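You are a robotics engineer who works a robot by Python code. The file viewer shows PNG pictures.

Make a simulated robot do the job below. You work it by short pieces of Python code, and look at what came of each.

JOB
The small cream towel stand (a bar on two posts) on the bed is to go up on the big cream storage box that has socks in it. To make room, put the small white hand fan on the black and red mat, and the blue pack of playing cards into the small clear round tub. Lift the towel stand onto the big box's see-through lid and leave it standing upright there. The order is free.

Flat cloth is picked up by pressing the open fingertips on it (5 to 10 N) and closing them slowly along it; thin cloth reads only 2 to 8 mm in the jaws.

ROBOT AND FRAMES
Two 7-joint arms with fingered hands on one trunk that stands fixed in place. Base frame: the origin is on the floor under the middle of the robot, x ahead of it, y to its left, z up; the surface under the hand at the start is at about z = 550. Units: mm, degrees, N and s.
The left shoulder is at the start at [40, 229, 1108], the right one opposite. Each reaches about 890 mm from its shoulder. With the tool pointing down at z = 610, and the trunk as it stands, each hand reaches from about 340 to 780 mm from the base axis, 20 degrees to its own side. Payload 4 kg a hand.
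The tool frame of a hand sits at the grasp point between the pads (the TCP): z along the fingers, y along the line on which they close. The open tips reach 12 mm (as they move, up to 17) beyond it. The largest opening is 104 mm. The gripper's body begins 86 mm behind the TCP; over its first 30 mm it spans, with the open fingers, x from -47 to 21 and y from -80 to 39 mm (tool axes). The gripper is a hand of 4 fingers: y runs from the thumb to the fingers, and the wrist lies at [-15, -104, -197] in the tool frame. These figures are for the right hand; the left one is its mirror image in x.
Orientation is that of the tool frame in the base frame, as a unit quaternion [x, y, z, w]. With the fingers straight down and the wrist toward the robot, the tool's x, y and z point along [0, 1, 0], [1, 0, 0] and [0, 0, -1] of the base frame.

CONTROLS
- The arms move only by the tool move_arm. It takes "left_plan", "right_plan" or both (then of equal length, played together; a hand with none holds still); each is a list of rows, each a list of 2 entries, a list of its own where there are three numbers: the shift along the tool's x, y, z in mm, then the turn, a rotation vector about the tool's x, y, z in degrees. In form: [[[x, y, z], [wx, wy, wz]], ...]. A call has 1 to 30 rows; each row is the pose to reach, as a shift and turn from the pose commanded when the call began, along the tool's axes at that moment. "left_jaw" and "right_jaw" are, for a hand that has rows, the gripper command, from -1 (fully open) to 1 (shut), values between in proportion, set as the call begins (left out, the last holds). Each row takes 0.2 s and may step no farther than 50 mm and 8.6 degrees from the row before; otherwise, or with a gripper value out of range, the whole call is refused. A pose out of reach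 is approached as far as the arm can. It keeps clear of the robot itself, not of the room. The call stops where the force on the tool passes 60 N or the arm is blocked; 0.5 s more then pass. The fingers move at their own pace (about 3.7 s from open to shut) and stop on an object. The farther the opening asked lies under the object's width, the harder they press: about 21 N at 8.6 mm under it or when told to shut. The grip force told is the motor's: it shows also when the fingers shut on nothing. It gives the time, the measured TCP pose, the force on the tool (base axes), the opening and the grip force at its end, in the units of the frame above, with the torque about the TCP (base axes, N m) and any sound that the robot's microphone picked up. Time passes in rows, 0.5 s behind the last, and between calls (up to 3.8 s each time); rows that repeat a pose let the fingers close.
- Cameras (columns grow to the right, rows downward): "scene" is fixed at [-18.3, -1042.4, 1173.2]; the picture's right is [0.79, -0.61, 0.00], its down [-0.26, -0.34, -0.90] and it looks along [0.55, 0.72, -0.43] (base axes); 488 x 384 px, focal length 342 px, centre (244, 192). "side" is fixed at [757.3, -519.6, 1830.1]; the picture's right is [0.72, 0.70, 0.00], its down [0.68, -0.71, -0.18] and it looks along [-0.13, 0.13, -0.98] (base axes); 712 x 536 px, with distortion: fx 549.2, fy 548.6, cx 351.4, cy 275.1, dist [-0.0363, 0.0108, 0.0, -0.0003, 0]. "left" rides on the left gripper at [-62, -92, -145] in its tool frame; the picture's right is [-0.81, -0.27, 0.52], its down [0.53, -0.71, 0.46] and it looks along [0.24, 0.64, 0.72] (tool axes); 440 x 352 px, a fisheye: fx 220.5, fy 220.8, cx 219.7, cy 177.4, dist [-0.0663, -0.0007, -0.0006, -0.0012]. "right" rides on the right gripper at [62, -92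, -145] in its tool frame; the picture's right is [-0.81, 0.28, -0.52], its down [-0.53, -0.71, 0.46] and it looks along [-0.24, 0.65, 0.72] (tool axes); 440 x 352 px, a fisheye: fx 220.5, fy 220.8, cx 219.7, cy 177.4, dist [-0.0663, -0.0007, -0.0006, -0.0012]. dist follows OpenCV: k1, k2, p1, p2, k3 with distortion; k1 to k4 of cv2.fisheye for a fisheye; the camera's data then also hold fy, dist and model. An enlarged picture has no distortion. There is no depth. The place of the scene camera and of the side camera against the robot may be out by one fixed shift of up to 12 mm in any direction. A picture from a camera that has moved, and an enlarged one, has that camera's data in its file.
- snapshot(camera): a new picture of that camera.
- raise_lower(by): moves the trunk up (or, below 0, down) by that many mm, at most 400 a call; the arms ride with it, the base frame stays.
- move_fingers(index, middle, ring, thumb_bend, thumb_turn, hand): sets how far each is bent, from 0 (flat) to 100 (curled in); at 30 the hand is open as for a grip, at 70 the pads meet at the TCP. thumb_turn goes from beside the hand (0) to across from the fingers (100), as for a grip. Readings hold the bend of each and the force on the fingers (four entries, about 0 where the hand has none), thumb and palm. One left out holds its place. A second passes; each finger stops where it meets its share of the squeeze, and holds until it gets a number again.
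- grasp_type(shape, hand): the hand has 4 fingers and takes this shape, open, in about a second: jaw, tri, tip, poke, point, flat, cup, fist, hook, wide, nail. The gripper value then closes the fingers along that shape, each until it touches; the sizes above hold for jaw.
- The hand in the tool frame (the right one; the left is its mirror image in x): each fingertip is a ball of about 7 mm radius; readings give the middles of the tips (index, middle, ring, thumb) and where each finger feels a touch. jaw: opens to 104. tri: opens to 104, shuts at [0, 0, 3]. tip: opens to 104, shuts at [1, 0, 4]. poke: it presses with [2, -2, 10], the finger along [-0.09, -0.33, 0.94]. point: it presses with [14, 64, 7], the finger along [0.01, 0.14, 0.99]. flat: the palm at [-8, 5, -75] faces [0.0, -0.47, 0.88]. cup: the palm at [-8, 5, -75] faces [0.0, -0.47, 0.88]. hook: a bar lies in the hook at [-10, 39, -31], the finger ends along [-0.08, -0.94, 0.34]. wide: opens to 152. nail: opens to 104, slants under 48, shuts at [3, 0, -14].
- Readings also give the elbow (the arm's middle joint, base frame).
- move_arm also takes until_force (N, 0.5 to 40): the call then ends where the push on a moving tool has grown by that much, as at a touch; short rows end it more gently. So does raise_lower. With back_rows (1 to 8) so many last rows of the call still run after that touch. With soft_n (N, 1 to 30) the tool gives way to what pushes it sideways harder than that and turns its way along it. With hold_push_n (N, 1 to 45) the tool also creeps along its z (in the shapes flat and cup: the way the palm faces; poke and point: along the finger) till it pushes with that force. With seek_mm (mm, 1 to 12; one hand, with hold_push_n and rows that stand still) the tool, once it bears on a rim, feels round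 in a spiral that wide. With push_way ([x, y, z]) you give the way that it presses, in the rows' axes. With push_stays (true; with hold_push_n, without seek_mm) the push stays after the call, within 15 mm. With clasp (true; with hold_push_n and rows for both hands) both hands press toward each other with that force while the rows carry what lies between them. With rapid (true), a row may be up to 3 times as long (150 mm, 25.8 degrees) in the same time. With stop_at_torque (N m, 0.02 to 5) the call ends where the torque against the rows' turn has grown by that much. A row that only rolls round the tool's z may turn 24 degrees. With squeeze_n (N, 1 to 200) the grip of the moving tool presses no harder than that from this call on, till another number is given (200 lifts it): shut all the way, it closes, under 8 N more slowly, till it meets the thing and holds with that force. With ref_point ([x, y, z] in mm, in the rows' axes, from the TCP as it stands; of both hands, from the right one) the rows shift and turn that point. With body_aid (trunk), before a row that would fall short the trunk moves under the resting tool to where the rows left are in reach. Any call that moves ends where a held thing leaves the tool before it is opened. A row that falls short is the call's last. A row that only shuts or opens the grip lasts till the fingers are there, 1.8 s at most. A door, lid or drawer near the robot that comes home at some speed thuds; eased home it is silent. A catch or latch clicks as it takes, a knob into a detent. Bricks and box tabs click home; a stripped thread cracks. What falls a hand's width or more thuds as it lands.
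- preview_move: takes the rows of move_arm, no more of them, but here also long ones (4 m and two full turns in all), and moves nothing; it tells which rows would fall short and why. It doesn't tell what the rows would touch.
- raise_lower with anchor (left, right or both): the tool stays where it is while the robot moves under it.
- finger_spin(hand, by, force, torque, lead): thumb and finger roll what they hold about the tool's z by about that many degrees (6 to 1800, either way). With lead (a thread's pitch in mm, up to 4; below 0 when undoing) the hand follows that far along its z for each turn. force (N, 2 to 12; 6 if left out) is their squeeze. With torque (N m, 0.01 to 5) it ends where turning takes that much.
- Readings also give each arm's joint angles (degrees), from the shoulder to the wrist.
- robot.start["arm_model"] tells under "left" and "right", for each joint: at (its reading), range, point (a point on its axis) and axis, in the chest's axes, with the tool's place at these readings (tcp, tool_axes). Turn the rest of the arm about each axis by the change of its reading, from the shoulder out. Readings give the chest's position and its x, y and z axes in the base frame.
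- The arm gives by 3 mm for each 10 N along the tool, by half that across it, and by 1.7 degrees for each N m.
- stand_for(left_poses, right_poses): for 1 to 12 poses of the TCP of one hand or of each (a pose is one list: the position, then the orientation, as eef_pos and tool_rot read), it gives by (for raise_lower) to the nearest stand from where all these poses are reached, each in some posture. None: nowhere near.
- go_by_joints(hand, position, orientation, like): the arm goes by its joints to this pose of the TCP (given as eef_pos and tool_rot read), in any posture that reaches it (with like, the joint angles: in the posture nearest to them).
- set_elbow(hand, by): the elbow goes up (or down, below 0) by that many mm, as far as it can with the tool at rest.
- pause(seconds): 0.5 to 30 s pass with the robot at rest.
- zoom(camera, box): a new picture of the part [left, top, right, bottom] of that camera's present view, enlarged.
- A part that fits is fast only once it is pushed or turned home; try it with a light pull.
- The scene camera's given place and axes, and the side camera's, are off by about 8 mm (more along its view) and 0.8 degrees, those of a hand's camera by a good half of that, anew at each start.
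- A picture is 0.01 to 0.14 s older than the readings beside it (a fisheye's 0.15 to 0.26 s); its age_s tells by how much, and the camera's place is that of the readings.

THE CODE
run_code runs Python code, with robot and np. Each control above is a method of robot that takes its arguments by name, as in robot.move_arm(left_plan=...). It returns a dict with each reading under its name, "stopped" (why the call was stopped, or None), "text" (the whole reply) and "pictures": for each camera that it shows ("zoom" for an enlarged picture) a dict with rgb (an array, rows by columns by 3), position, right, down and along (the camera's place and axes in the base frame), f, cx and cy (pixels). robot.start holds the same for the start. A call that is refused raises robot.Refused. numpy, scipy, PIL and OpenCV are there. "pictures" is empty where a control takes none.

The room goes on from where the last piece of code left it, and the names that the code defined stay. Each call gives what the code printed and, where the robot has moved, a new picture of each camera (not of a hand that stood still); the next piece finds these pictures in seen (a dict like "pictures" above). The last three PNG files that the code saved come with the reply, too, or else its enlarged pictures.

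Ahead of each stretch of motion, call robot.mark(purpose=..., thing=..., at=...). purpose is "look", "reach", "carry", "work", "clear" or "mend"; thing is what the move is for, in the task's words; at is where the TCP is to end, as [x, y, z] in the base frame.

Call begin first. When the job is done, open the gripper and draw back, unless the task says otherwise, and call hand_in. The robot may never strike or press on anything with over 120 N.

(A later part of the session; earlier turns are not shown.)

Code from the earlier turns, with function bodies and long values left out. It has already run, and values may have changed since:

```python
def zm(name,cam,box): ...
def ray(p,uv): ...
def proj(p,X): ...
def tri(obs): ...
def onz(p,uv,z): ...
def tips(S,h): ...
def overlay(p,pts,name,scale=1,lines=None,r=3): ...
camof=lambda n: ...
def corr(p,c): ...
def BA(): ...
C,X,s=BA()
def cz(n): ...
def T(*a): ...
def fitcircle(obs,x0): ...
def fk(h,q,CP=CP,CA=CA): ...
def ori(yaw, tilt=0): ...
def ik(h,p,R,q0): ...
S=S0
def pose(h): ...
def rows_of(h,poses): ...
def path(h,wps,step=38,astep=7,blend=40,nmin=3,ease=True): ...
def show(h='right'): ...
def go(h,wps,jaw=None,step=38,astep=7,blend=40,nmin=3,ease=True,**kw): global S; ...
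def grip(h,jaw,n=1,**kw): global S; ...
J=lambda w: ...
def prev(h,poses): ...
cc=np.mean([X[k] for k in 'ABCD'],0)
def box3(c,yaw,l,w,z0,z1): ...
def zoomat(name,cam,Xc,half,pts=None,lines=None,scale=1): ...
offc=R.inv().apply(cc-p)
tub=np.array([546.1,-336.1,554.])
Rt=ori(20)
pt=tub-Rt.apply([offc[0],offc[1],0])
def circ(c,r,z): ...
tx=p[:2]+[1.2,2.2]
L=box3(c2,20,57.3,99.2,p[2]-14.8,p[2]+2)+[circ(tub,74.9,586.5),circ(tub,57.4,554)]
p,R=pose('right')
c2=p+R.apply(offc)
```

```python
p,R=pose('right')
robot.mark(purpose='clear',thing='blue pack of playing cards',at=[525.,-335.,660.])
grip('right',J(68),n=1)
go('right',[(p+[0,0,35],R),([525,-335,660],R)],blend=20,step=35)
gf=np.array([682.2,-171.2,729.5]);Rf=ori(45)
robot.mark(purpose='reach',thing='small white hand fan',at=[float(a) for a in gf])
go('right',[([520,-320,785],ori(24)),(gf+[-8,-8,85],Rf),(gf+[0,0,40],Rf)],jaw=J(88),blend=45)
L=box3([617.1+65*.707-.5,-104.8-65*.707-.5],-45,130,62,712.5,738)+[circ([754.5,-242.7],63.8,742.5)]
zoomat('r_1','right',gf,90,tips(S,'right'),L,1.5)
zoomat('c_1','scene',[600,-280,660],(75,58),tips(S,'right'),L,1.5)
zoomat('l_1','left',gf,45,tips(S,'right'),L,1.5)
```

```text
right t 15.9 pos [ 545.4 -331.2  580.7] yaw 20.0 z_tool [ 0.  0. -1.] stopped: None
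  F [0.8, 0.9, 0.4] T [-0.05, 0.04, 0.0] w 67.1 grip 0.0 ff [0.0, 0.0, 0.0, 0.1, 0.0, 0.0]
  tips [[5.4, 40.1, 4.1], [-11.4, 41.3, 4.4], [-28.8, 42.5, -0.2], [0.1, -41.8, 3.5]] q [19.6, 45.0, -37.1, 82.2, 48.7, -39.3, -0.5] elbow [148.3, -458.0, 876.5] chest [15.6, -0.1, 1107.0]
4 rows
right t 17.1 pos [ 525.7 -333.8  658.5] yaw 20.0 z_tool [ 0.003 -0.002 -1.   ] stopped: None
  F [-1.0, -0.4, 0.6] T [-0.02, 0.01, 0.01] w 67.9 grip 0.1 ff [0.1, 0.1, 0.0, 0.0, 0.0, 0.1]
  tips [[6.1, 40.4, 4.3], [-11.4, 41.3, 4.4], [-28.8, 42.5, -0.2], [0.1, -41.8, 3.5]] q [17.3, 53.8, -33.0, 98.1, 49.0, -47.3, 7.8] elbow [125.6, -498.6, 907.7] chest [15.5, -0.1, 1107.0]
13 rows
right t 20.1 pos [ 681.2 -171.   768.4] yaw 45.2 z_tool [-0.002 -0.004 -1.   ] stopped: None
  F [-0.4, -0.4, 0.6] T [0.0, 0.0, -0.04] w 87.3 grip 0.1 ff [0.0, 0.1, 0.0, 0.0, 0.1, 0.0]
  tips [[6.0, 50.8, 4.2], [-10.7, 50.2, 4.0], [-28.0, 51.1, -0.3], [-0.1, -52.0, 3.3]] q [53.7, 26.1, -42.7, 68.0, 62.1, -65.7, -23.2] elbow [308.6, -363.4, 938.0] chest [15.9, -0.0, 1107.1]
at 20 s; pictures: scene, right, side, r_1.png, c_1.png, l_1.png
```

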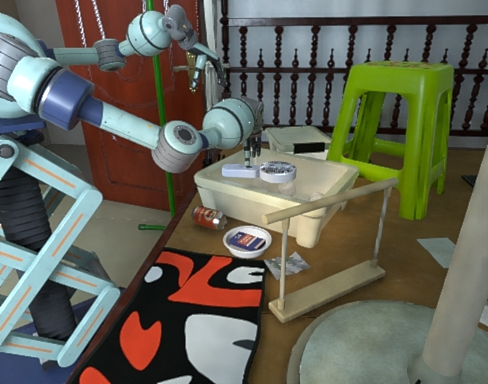

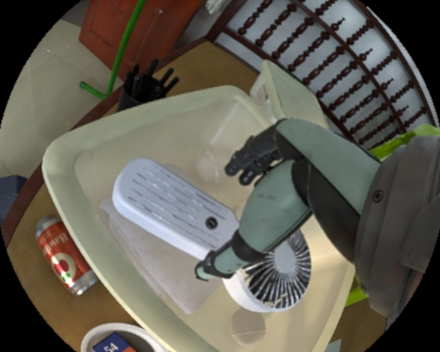

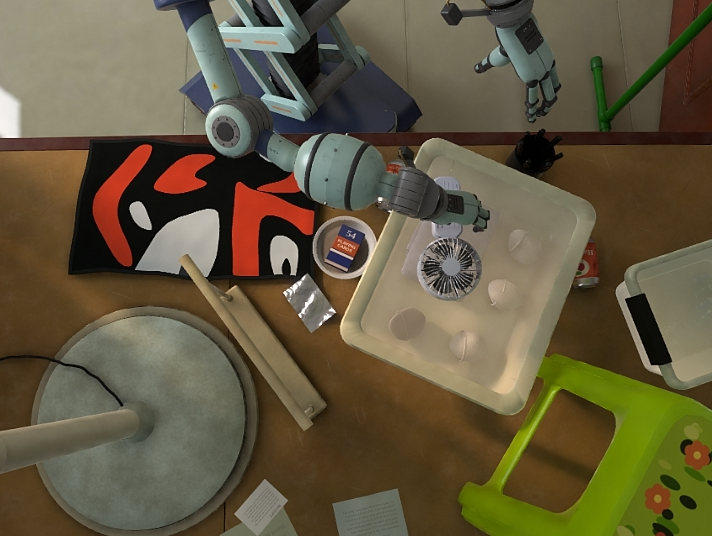

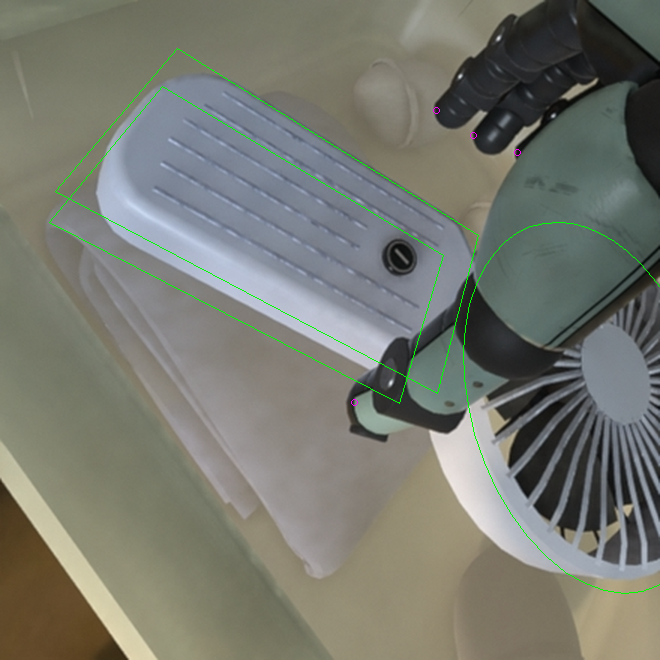

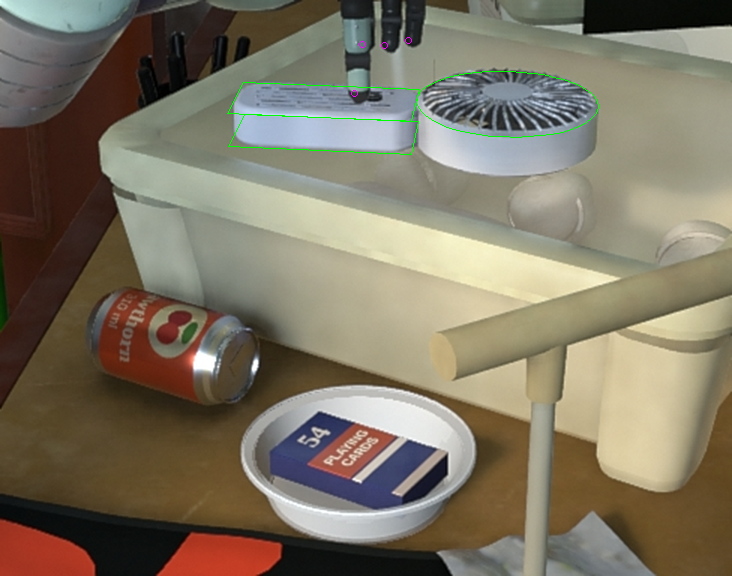

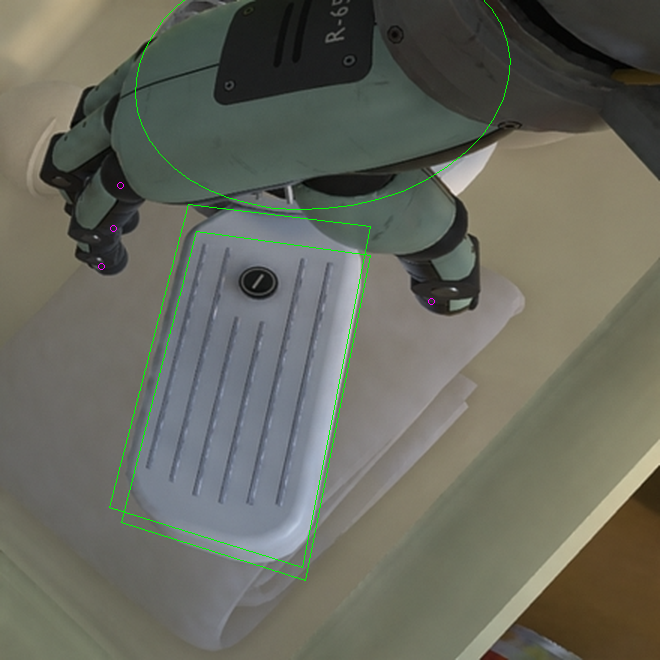

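```python
gf=np.array([681.5,-168.5,729.5])
go('right',[(gf,Rf)],step=16,until_force=4)
if not S['stopped']:
    grip('right',1,n=2,squeeze_n=21)
    print(S.get('right_touch'))
zoomat('r_1','right',gf,95,None,None,1.5)
zoomat('c_1','scene',gf+[20,-20,0],(50,38),None,None,1.5)
zoomat('l_1','left',gf,45,None,None,1.5)
```

```text
4 rows
right t 22.2 pos [ 681.1 -169.4  730.7] yaw 45.3 z_tool [ 0.004  0.005 -1.   ] stopped: None
  F [-0.5, -0.1, 1.3] T [-0.01, 0.01, -0.01] w 87.3 grip 0.1 ff [0.0, 0.1, 0.0, 0.0, 0.0, 0.0]
  tips [[6.0, 50.8, 4.2], [-10.7, 50.2, 4.0], [-28.0, 51.1, -0.3], [-0.1, -52.0, 3.3]] q [51.1, 24.7, -42.8, 64.7, 61.7, -61.5, -26.1] elbow [302.2, -353.7, 921.9] chest [15.8, -0.1, 1107.1]
right t 24.4 pos [ 682.4 -169.9  732.7] yaw 45.3 z_tool [ 0.004  0.005 -1.   ] stopped: None
  F [0.9, -0.4, -0.6] T [0.0, 0.01, 0.05] w 51.0 grip 20.8 ff [11.3, 6.6, 3.3, 0.1, 20.7, 0.1]
  tips [[6.4, 33.5, 3.5], [-11.0, 32.8, 3.7], [-26.8, 31.6, 0.0], [1.0, -36.6, 2.2]] q [51.2, 24.6, -42.8, 64.5, 61.7, -61.5, -26.1] elbow [306.5, -353.4, 922.3] chest [15.8, -0.1, 1107.1]
[[4.9, 28.5, 4.1], [-10.7, 28.3, 4.0], [-26.6, 27.3, -0.1], [0.9, -32.5, 3.7]]
at 24 s; pictures: scene, right, side, r_1.png, c_1.png, l_1.png
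```

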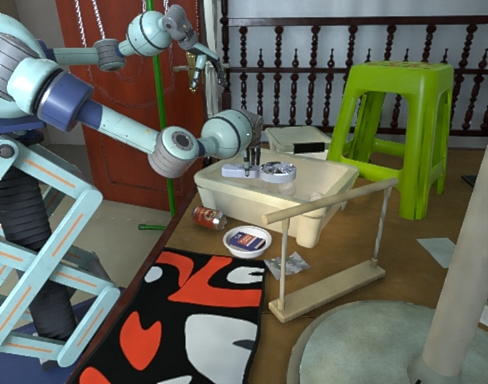

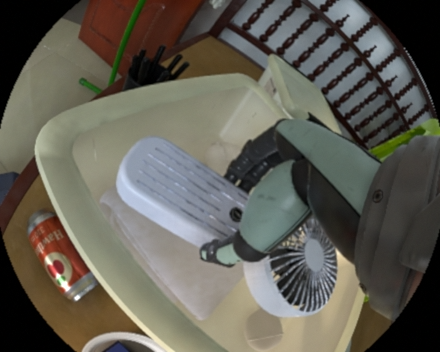

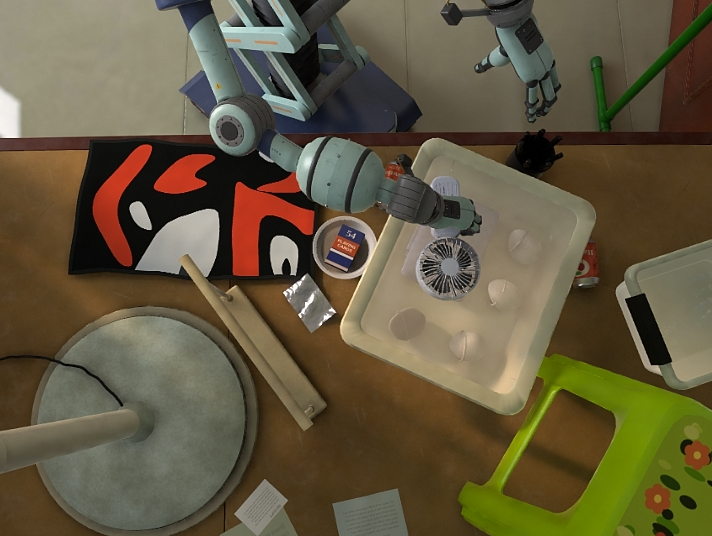

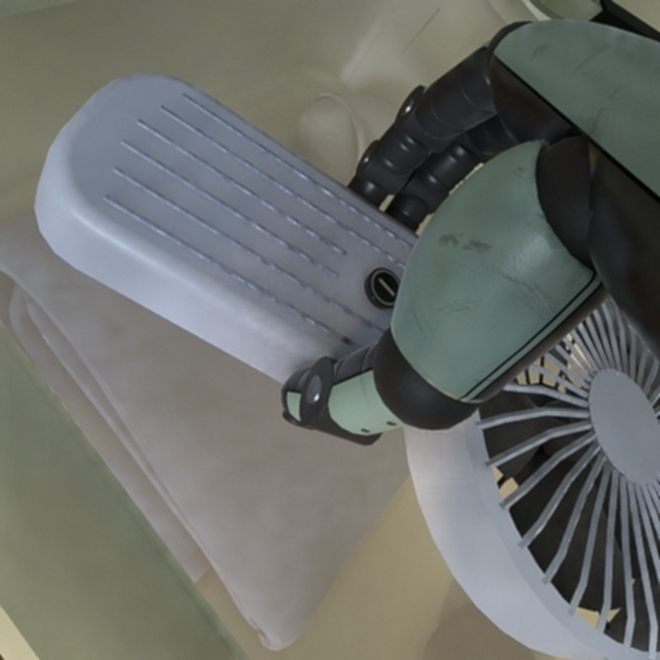

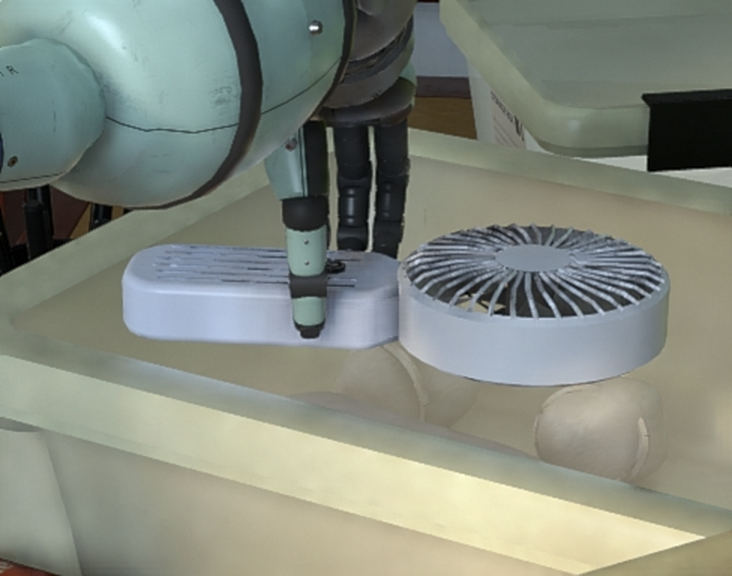

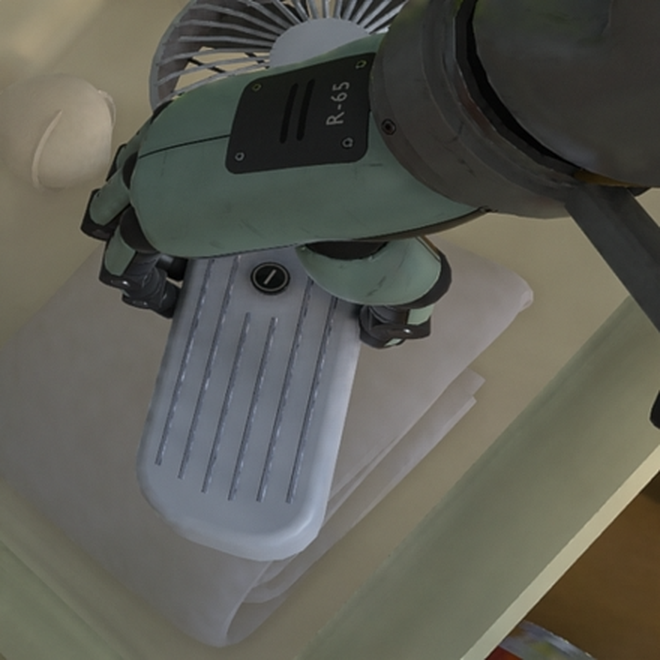

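```python
pm=np.array([315.,-385.,574.]);Rm=ori(0)
robot.mark(purpose='carry',thing='small white hand fan onto the black and red mat',at=[float(a) for a in pm])
p,R=pose('right')
go('right',[(p+[0,0,30],R),(p+[-20,-10,55],ori(43))],blend=15,step=25)
p,R=pose('right')
zoomat('c_1','scene',p+[20,-20,0],(50,38),None,None,1.5)
wp=[([430,-305,775],ori(14)),([pm[0],pm[1],660],Rm),([pm[0],pm[1],598],Rm)]
prev('right',path('right',wp,step=36,blend=60))
```

```text
4 rows
right t 25.6 pos [ 661.5 -177.5  786.9] yaw 42.6 z_tool [-0.004 -0.    -1.   ] stopped: None
  F [0.3, -1.1, -1.7] T [0.05, 0.02, 0.01] w 50.8 grip 21.3 ff [12.2, 6.9, 0.7, 0.1, 19.7, 0.1]
  tips [[6.4, 33.5, 3.5], [-11.0, 32.8, 3.7], [-27.0, 28.8, -1.0], [-0.4, -36.1, 3.9]] q [51.3, 29.9, -41.4, 77.3, 60.1, -68.3, -15.6] elbow [292.4, -383.6, 931.2] chest [16.0, 0.5, 1107.7]
every row is in reach
right fingertips at the last pose, as now bent (base frame): [[348.0, -379.0, 593.0], [348.0, -396.0, 593.0], [344.0, -412.0, 598.0], [279.0, -385.0, 594.0]]
at 26 s; pictures: scene, right, side, c_1.png
```

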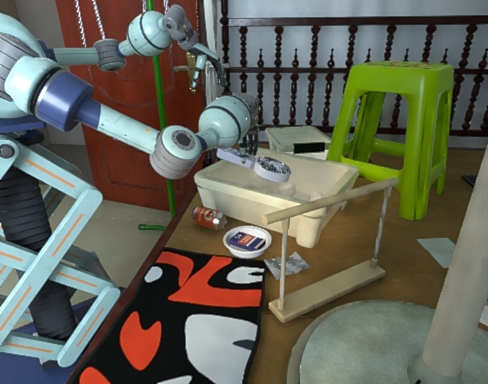

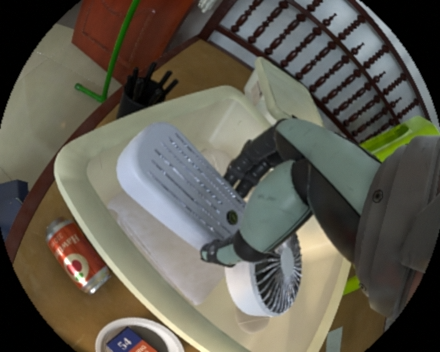

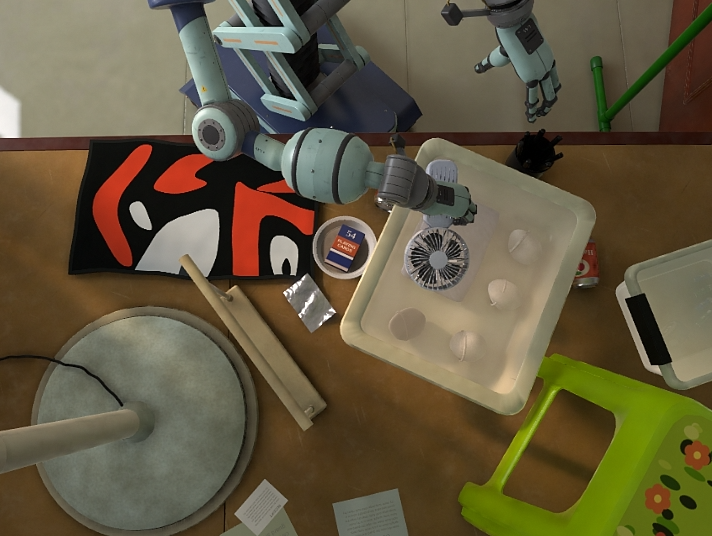

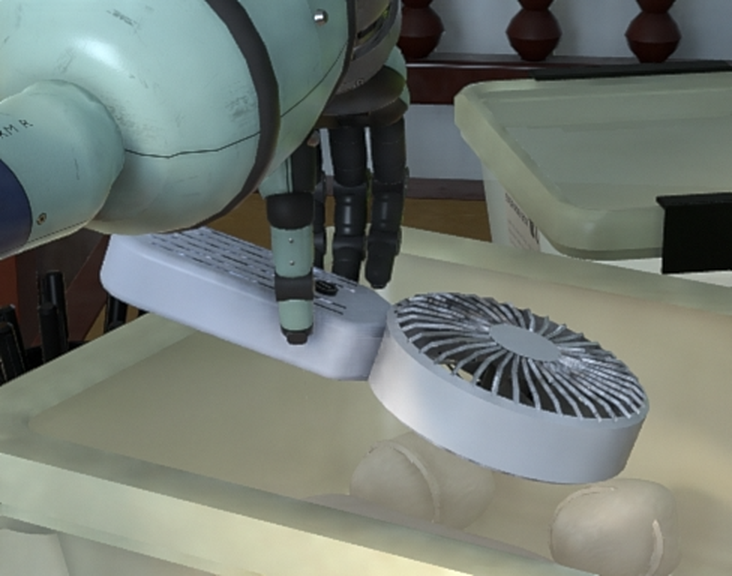

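```python
r=robot.snapshot(camera='side');print(r.keys());print(r['text'][:600])
r=robot.pause(seconds=1.0);S=r;show();print(r['right_mean force'],r.get('right_touch'))
p,R=pose('right')
zoomat('s_1','side',p+[35,-35,-15],(62,47),None,None,1)
zoomat('c_1','scene',p+[20,-20,0],(50,38),None,None,1)
zoomat('l_1','left',p+[20,-20,0],55,None,None,1)
```

```text
dict_keys(['stopped', 'text', 'taken', 'pictures'])
taken
right t 26.6 pos [ 661.5 -177.7  786.9] yaw 42.6 z_tool [-0.004 -0.    -1.   ] stopped: None
  F [0.1, -0.9, -1.6] T [0.05, 0.03, -0.02] w 50.8 grip 21.1 ff [12.2, 6.9, 0.7, 0.0, 19.7, 0.0]
  tips [[6.4, 33.5, 3.5], [-11.0, 32.8, 3.7], [-27.0, 28.8, -1.0], [-0.4, -36.1, 3.9]] q [51.3, 29.8, -41.4, 77.2, 60.1, -68.3, -15.7] elbow [292.4, -383.6, 931.2] chest [15.8, 0.3, 1107.8]
[-0.17, 0.11, -1.55] [[6.5, 29.0, 3.4], [-10.4, 29.7, 4.3], [-22.9, 27.8, 6.0], [-0.1, -31.3, 3.3]]
at 27 s; pictures: scene, side, s_1.png, c_1.png, l_1.png
```

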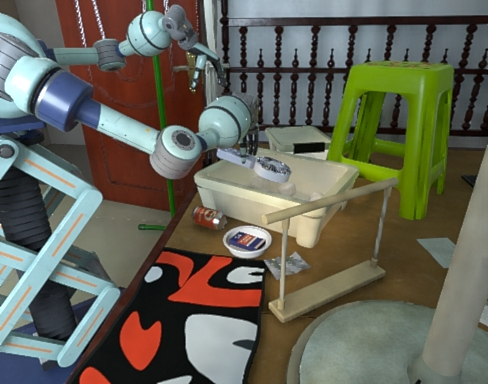

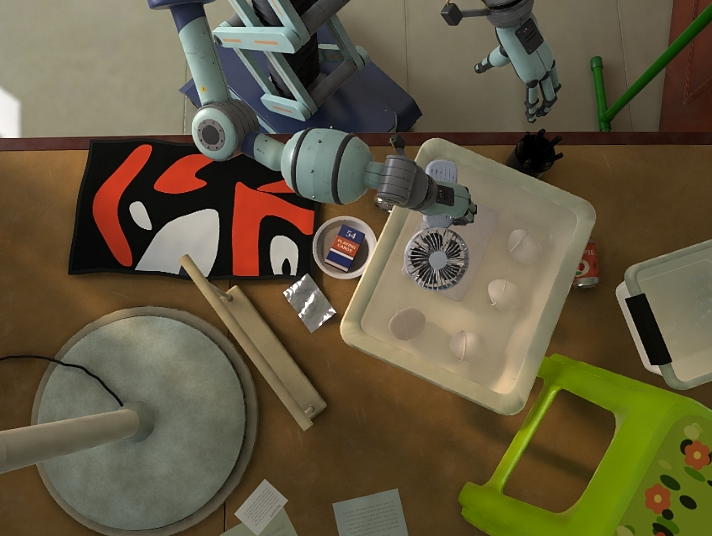

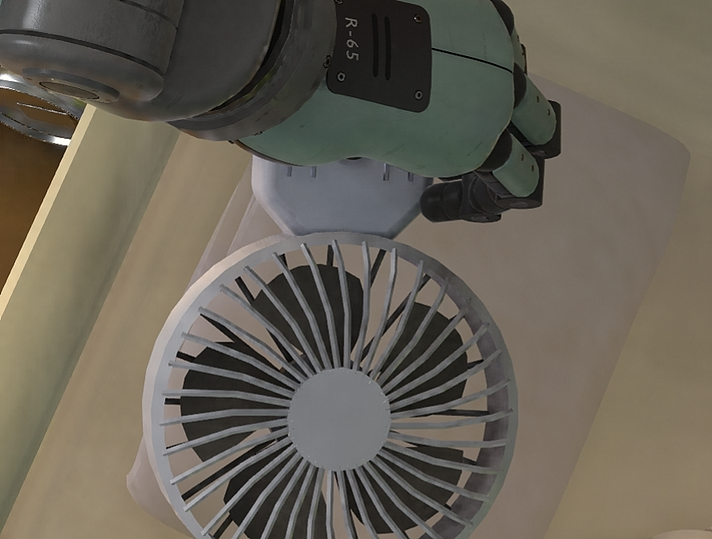

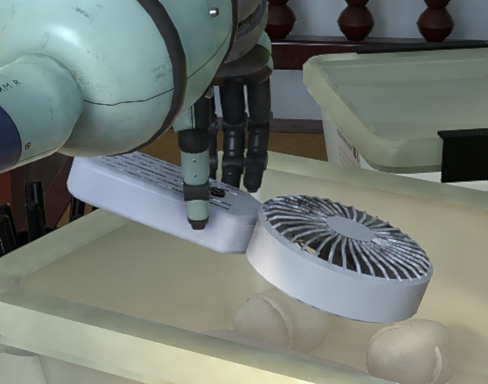

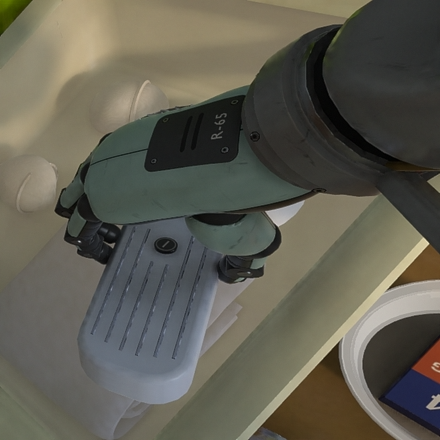

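```python
hub=T(('s_1',(339,419)),('c_1',(350,228)));btn=T(('l_1',(166,245)),('c_1',(216,191)));print(hub,btn)
d=hub[0]-btn[0];d0=X['hub']-X['button']
ang=np.degrees(np.arctan2(d0[2],np.hypot(*d0[:2]))-np.arctan2(d[2],np.hypot(*d[:2])));print(np.linalg.norm(d),np.linalg.norm(d0),ang,np.degrees(np.arctan2(d[1],d[0])))
a=np.radians(ang);print('lowest edge z',hub[0][2]-39*np.cos(a)-64*np.sin(a))
```

```text
(array([ 727. , -255.3,  769.3]), [0.0, 0.0]) (array([ 663.3, -187.3,  791.1]), [0.5, 0.5])
95.691849182676 95.17738389744511 18.23032227961927 -46.87004071437667
lowest edge z 712.2359338508905
at 27 s; pictures: none, as the robot has not moved
```

```python
p,R=pose('right');xt=R.as_matrix()[:,0]
pd=p+13.5*xt;pd[2]=731.5
robot.mark(purpose='mend',thing='small white hand fan',at=[float(a) for a in pd-36*xt])
mid=p+9*xt;mid[2]=760
go('right',[(mid,ori(42.6)),(pd,ori(42.6))],step=14,blend=12,until_force=8)
p,R=pose('right')
zoomat('c_1','scene',p+[20,-20,0],(50,38),None,None,1.5)
print(S.get('right_touch'))
```

```text
7 rows
right t 29.5 pos [ 653.4 -168.9  740.1] yaw 42.6 z_tool [ 0.012 -0.003 -1.   ] stopped: stopped in row 7 (right hand): the force on the tool changed by as much as was asked; the commanded pose now lies on the row's line, as far along as the tool got
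  F [-0.5, 0.8, 0.4] T [0.0, -0.07, 0.01] w 49.0 grip 20.5 ff [11.6, 7.1, 2.5, 0.0, 21.2, 0.1]
  tips [[5.4, 31.7, 4.4], [-11.2, 32.2, 4.6], [-27.5, 31.7, -0.1], [-0.3, -36.9, 4.0]] q [47.6, 29.6, -43.9, 76.7, 58.3, -62.2, -15.9] elbow [284.9, -380.9, 914.5] chest [15.6, 0.3, 1107.4]
[[5.7, 27.9, 4.3], [-10.9, 28.0, 2.8], [-26.6, 26.4, -0.1], [0.6, -32.1, 2.5]]
at 30 s; pictures: scene, right, side, c_1.png
```

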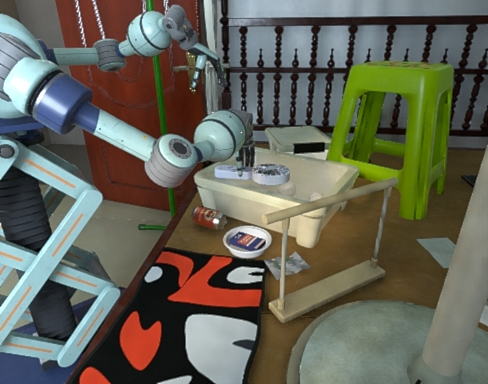

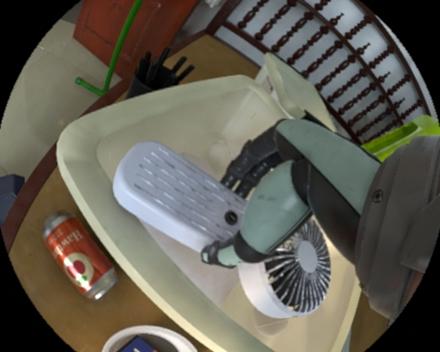

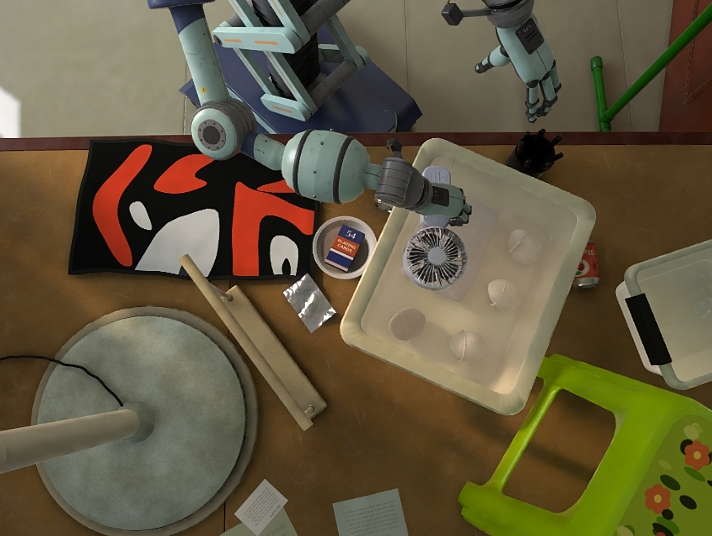

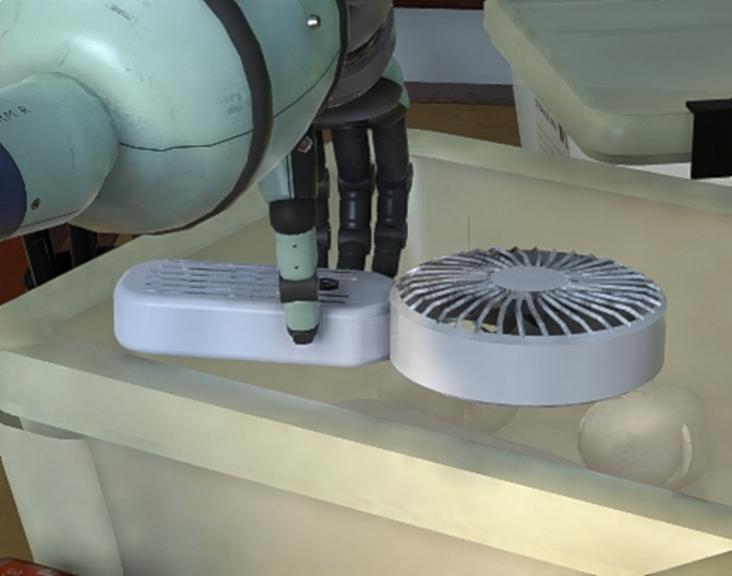

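```python
grip('right',-1,n=1)
p,R=pose('right')
zoomat('s_1','side',p+[25,-25,-5],(92,70),tips(S,'right'),None,1)
zoomat('c_1','scene',p+[20,-20,0],(50,38),tips(S,'right'),None,1)
zoomat('l_1','left',p+[20,-20,0],55,tips(S,'right'),None,1)
```

```text
right t 32.1 pos [ 653.6 -169.   740.2] yaw 42.6 z_tool [ 0.005  0.002 -1.   ] stopped: None
  F [0.2, 0.3, 0.7] T [0.01, -0.02, 0.01] w 95.3 grip 0.1 ff [0.0, 0.0, 0.0, 0.1, 0.1, 0.0]
  tips [[6.6, 56.6, 3.1], [-10.6, 58.6, 4.7], [-27.7, 60.3, 0.9], [0.2, -58.6, 1.1]] q [47.8, 29.4, -43.7, 76.1, 58.9, -62.4, -16.2] elbow [287.0, -380.2, 916.9] chest [15.6, 0.3, 1107.4]
at 35 s; pictures: scene, right, side, s_1.png, c_1.png, l_1.png
```

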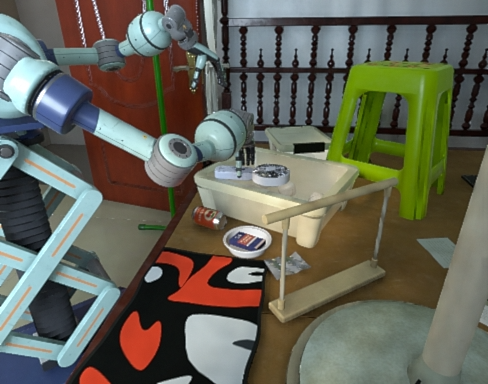

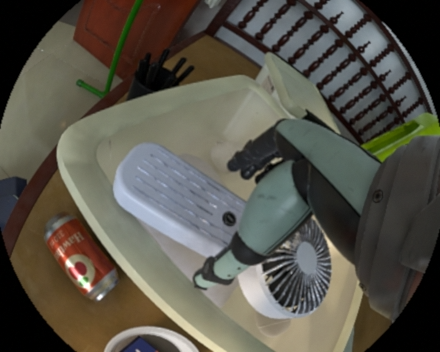

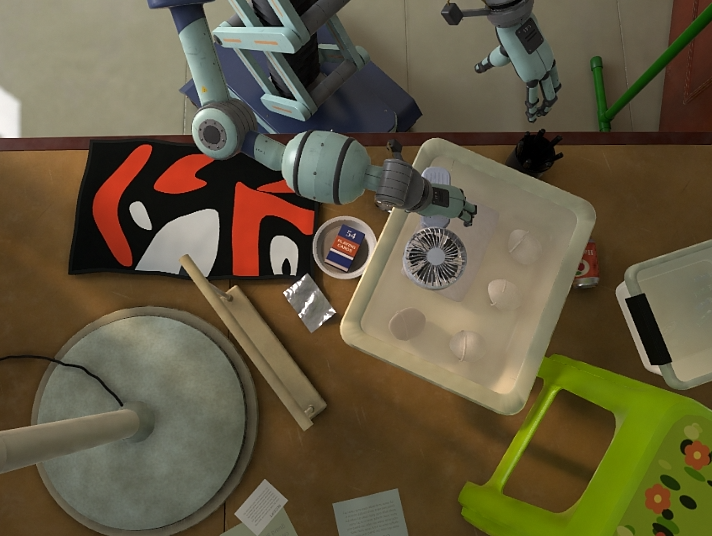

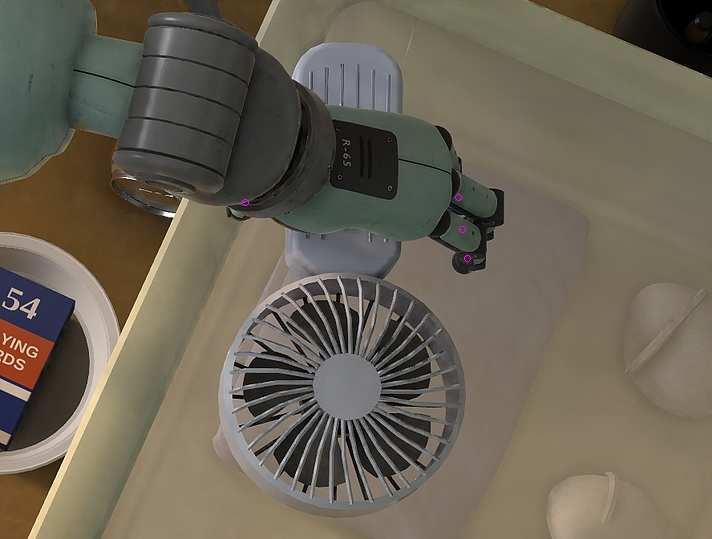

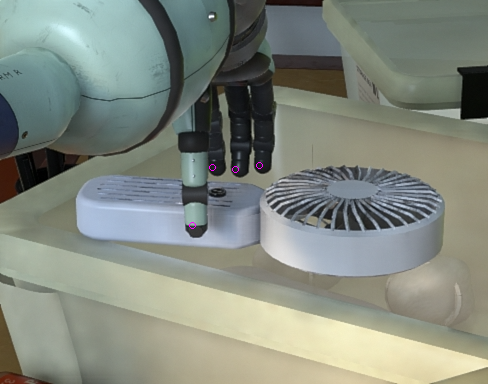

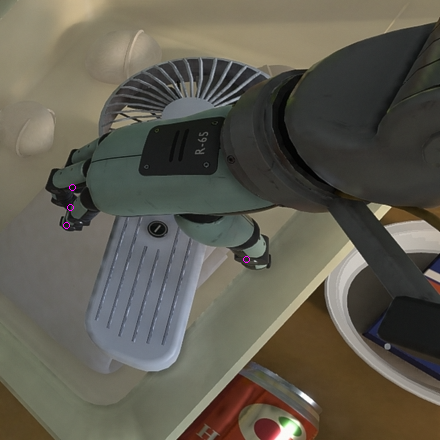

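```python
hub=T(('s_1',(347,386)),('c_1',(351,189)));btn=T(('l_1',(158,228)),('c_1',(218,191)));print(hub,btn)
u=hub[0]-btn[0];u[2]=0;u/=np.linalg.norm(u);v=np.array([-u[1],u[0],0]);yf=np.degrees(np.arctan2(v[1],v[0]));print(yf)
HOFF=np.array([0,-2.7,0])  # where the hand is seen, less where it reads
g2=hub[0]+(127-194)*u+1*v-HOFF;g2[2]=730
print(g2)
robot.mark(purpose='mend',thing='small white hand fan',at=[float(a) for a in g2])
go('right',[(g2,ori(yf+10))],step=14,astep=4,until_force=4)
p,R=pose('right')
for t in tips(S,'right'): print(round((t+HOFF-hub[0])@u+194,1),round((t+HOFF-hub[0])@v,1),t[2].round(1))
zoomat('s_1','side',p+[10,-10,-5],(80,60),tips(S,'right'),None,1)
zoomat('c_1','scene',p,(50,38),None,None,1.5)
zoomat('r_1','right',p,90,None,None,1.5)
```

```text
(array([ 718. , -247.6,  751.1]), [0.3, 0.3]) (array([ 654.3, -178.5,  743.8]), [0.6, 0.6])
42.671484533491046
[ 673.3230656  -194.96032106  730.        ]
4 rows
right t 38.0 pos [ 672.8 -195.5  730.9] yaw 52.6 z_tool [-0.008  0.003 -1.   ] stopped: None
  F [-0.2, 0.5, -0.4] T [0.01, 0.01, 0.01] w 95.3 grip 0.0 ff [0.0, 0.1, 0.0, 0.0, 0.0, 0.1]
  tips [[6.6, 56.6, 3.1], [-10.6, 58.6, 4.7], [-27.7, 60.3, 0.9], [0.2, -58.6, 1.1]] q [52.1, 26.8, -42.6, 61.8, 69.6, -64.5, -38.1] elbow [300.7, -366.8, 928.0] chest [15.6, 0.3, 1107.4]
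110.8 54.9 727.7
127.4 59.8 726.0
144.0 64.4 729.6
136.9 -57.5 730.0
at 41 s; pictures: scene, right, side, s_1.png, c_1.png, r_1.png
```

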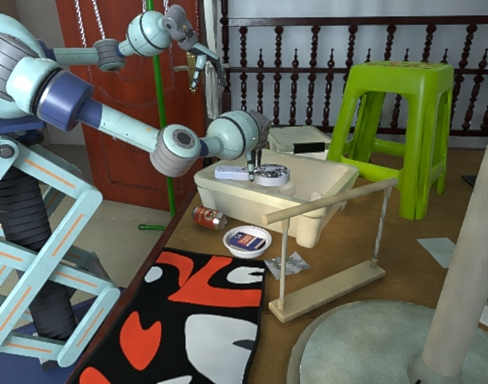

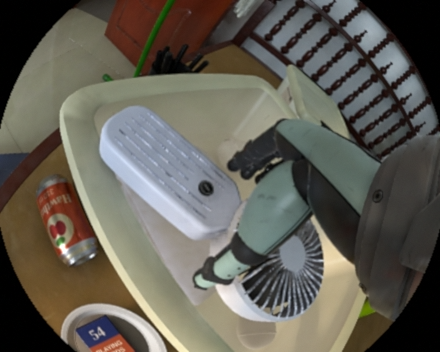

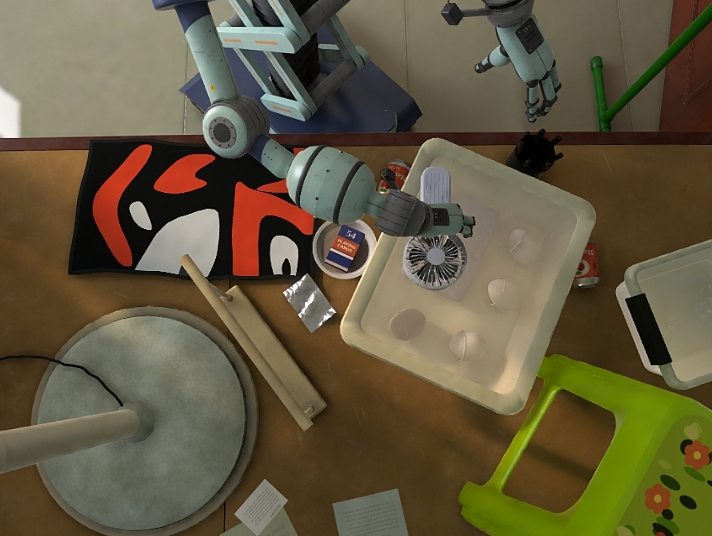

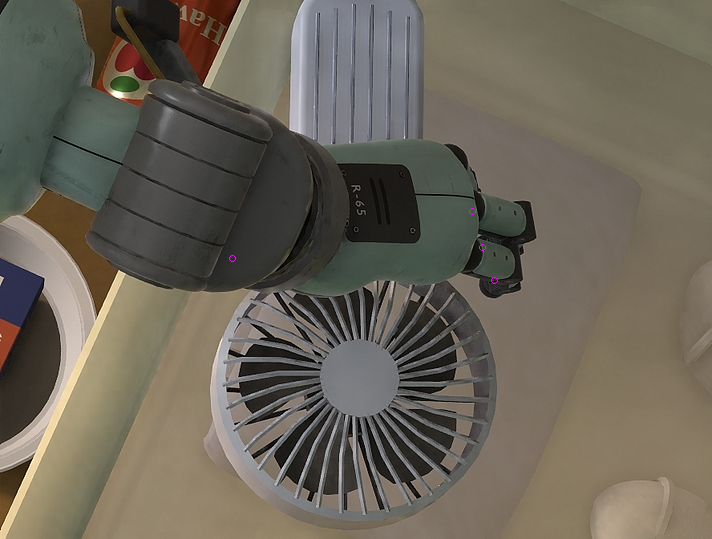

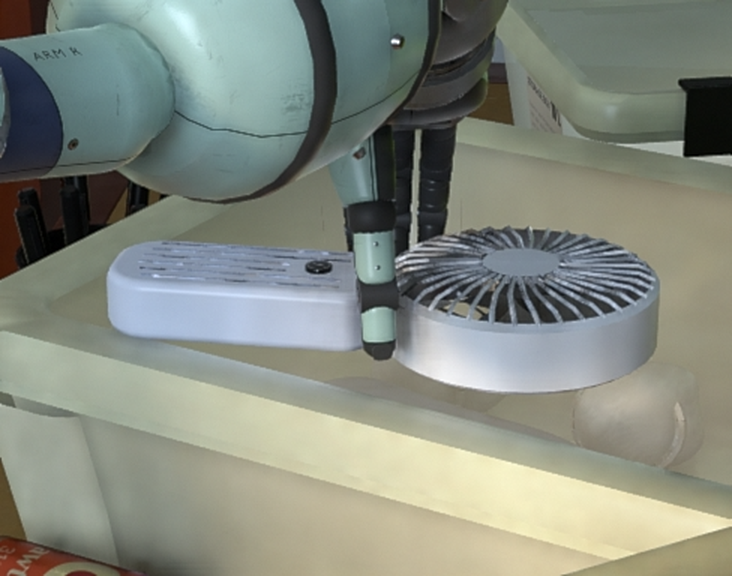

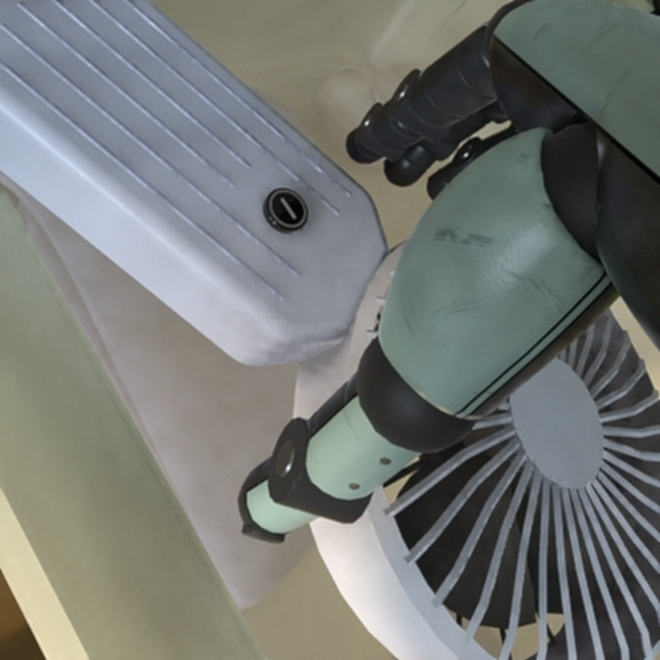

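```python
grip('right',1,n=2,squeeze_n=200)
print(S.get('right_touch'))
p,R=pose('right')
for t in tips(S,'right'): print(round((t+HOFF-hub[0])@u+194,1),round((t+HOFF-hub[0])@v,1),t[2].round(1))
zoomat('s_1','side',p+[10,-10,-5],(80,60),tips(S,'right'),None,1)
zoomat('c_1','scene',p,(50,38),None,None,1.5)
zoomat('r_1','right',p,90,None,None,1.5)
```

```text
right t 46.6 pos [ 672.8 -195.5  730.6] yaw 52.7 z_tool [-0.007 -0.002 -1.   ] stopped: None
  F [-0.3, 0.4, 0.7] T [-0.01, -0.07, 0.03] w 50.8 grip 21.1 ff [3.6, 10.6, 2.6, 0.0, 18.2, 0.0]
  tips [[5.2, 39.8, 6.2], [-11.9, 26.4, 4.1], [-27.3, 40.7, -0.5], [2.1, -24.1, 2.5]] q [52.0, 26.9, -42.6, 61.9, 69.5, -64.4, -38.1] elbow [303.1, -365.2, 932.3] chest [15.6, 0.3, 1107.4]
[[6.8, 34.7, 5.9], [-11.1, 23.8, 3.8], [-29.8, 36.6, 0.3], [2.6, -22.3, 0.7]]
115.0 38.5 724.2
134.2 28.3 726.3
146.9 45.1 730.7
129.1 -23.9 728.2
at 47 s; pictures: scene, right, side, s_1.png, c_1.png, r_1.png
```

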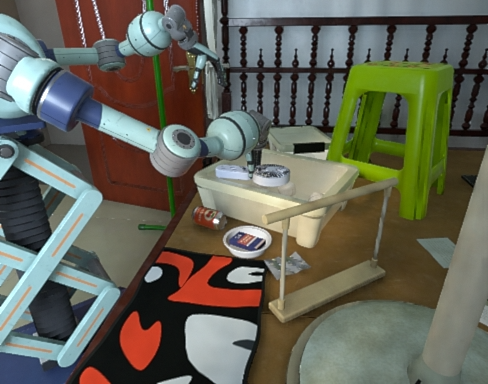

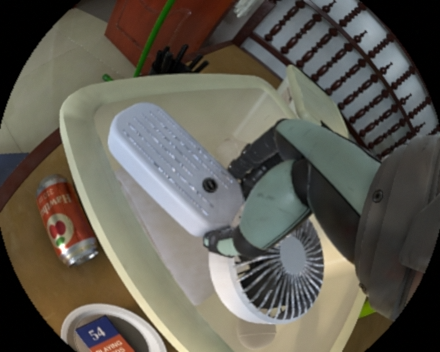

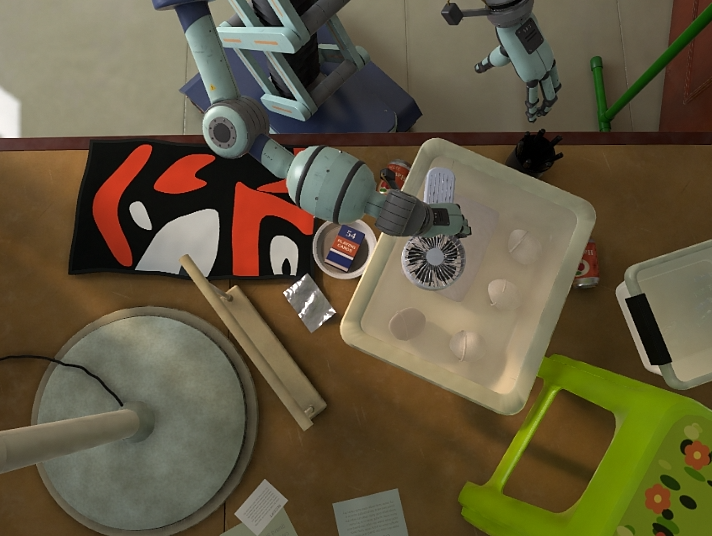

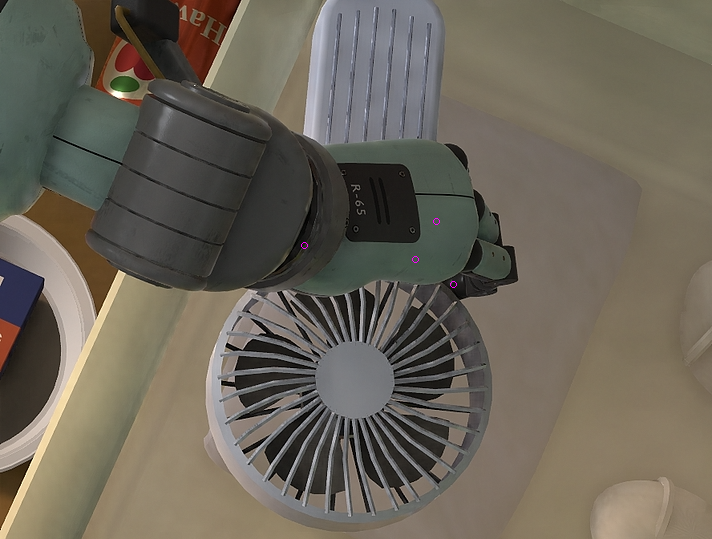

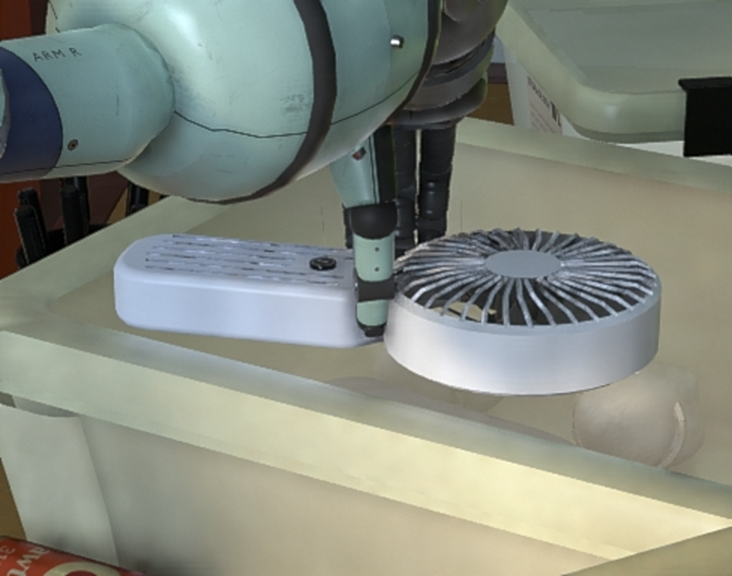

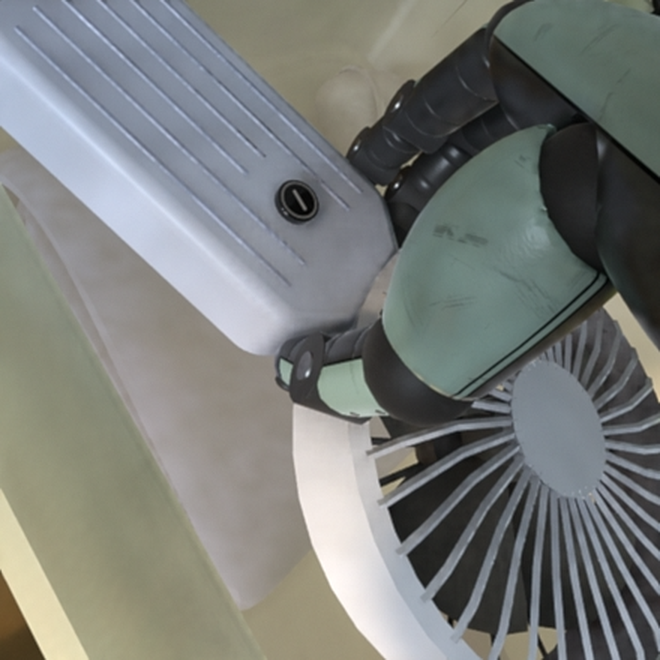

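```python
pm=np.array([315.,-425.,573.]);Rm=ori(12)
robot.mark(purpose='carry',thing='small white hand fan onto the black and red mat',at=[float(a) for a in pm])
p,R=pose('right')
go('right',[(p+[0,0,25],R),(p+[-12,-7,45],ori(51))],blend=12,step=18)
p,R=pose('right')
zoomat('c_1','scene',p,(50,38),None,None,1.5)
wp=[([430,-330,770],ori(24)),([pm[0],pm[1],660],Rm),([pm[0],pm[1],595],Rm)]
prev('right',path('right',wp,step=34,blend=60))
```

```text
4 rows
right t 47.9 pos [ 661.2 -200.9  776.1] yaw 51.2 z_tool [ 0.  0. -1.] stopped: None
  F [0.5, 0.7, -0.7] T [-0.02, 0.0, -0.01] w 47.5 grip 21.2 ff [3.4, 12.5, 3.5, 0.0, 19.8, 0.0]
  tips [[5.2, 39.8, 6.2], [-11.9, 26.4, 4.1], [-26.9, 39.6, 0.7], [1.5, -25.0, 2.3]] q [52.2, 31.1, -41.4, 71.7, 68.6, -68.4, -30.6] elbow [294.9, -390.4, 937.1] chest [15.9, 0.3, 1107.4]
every row is in reach
right fingertips at the last pose, as now bent (base frame): [[352.0, -411.0, 588.0], [342.0, -431.0, 590.0], [359.0, -443.0, 594.0], [289.0, -428.0, 591.0]]
at 48 s; pictures: scene, right, side, c_1.png
```

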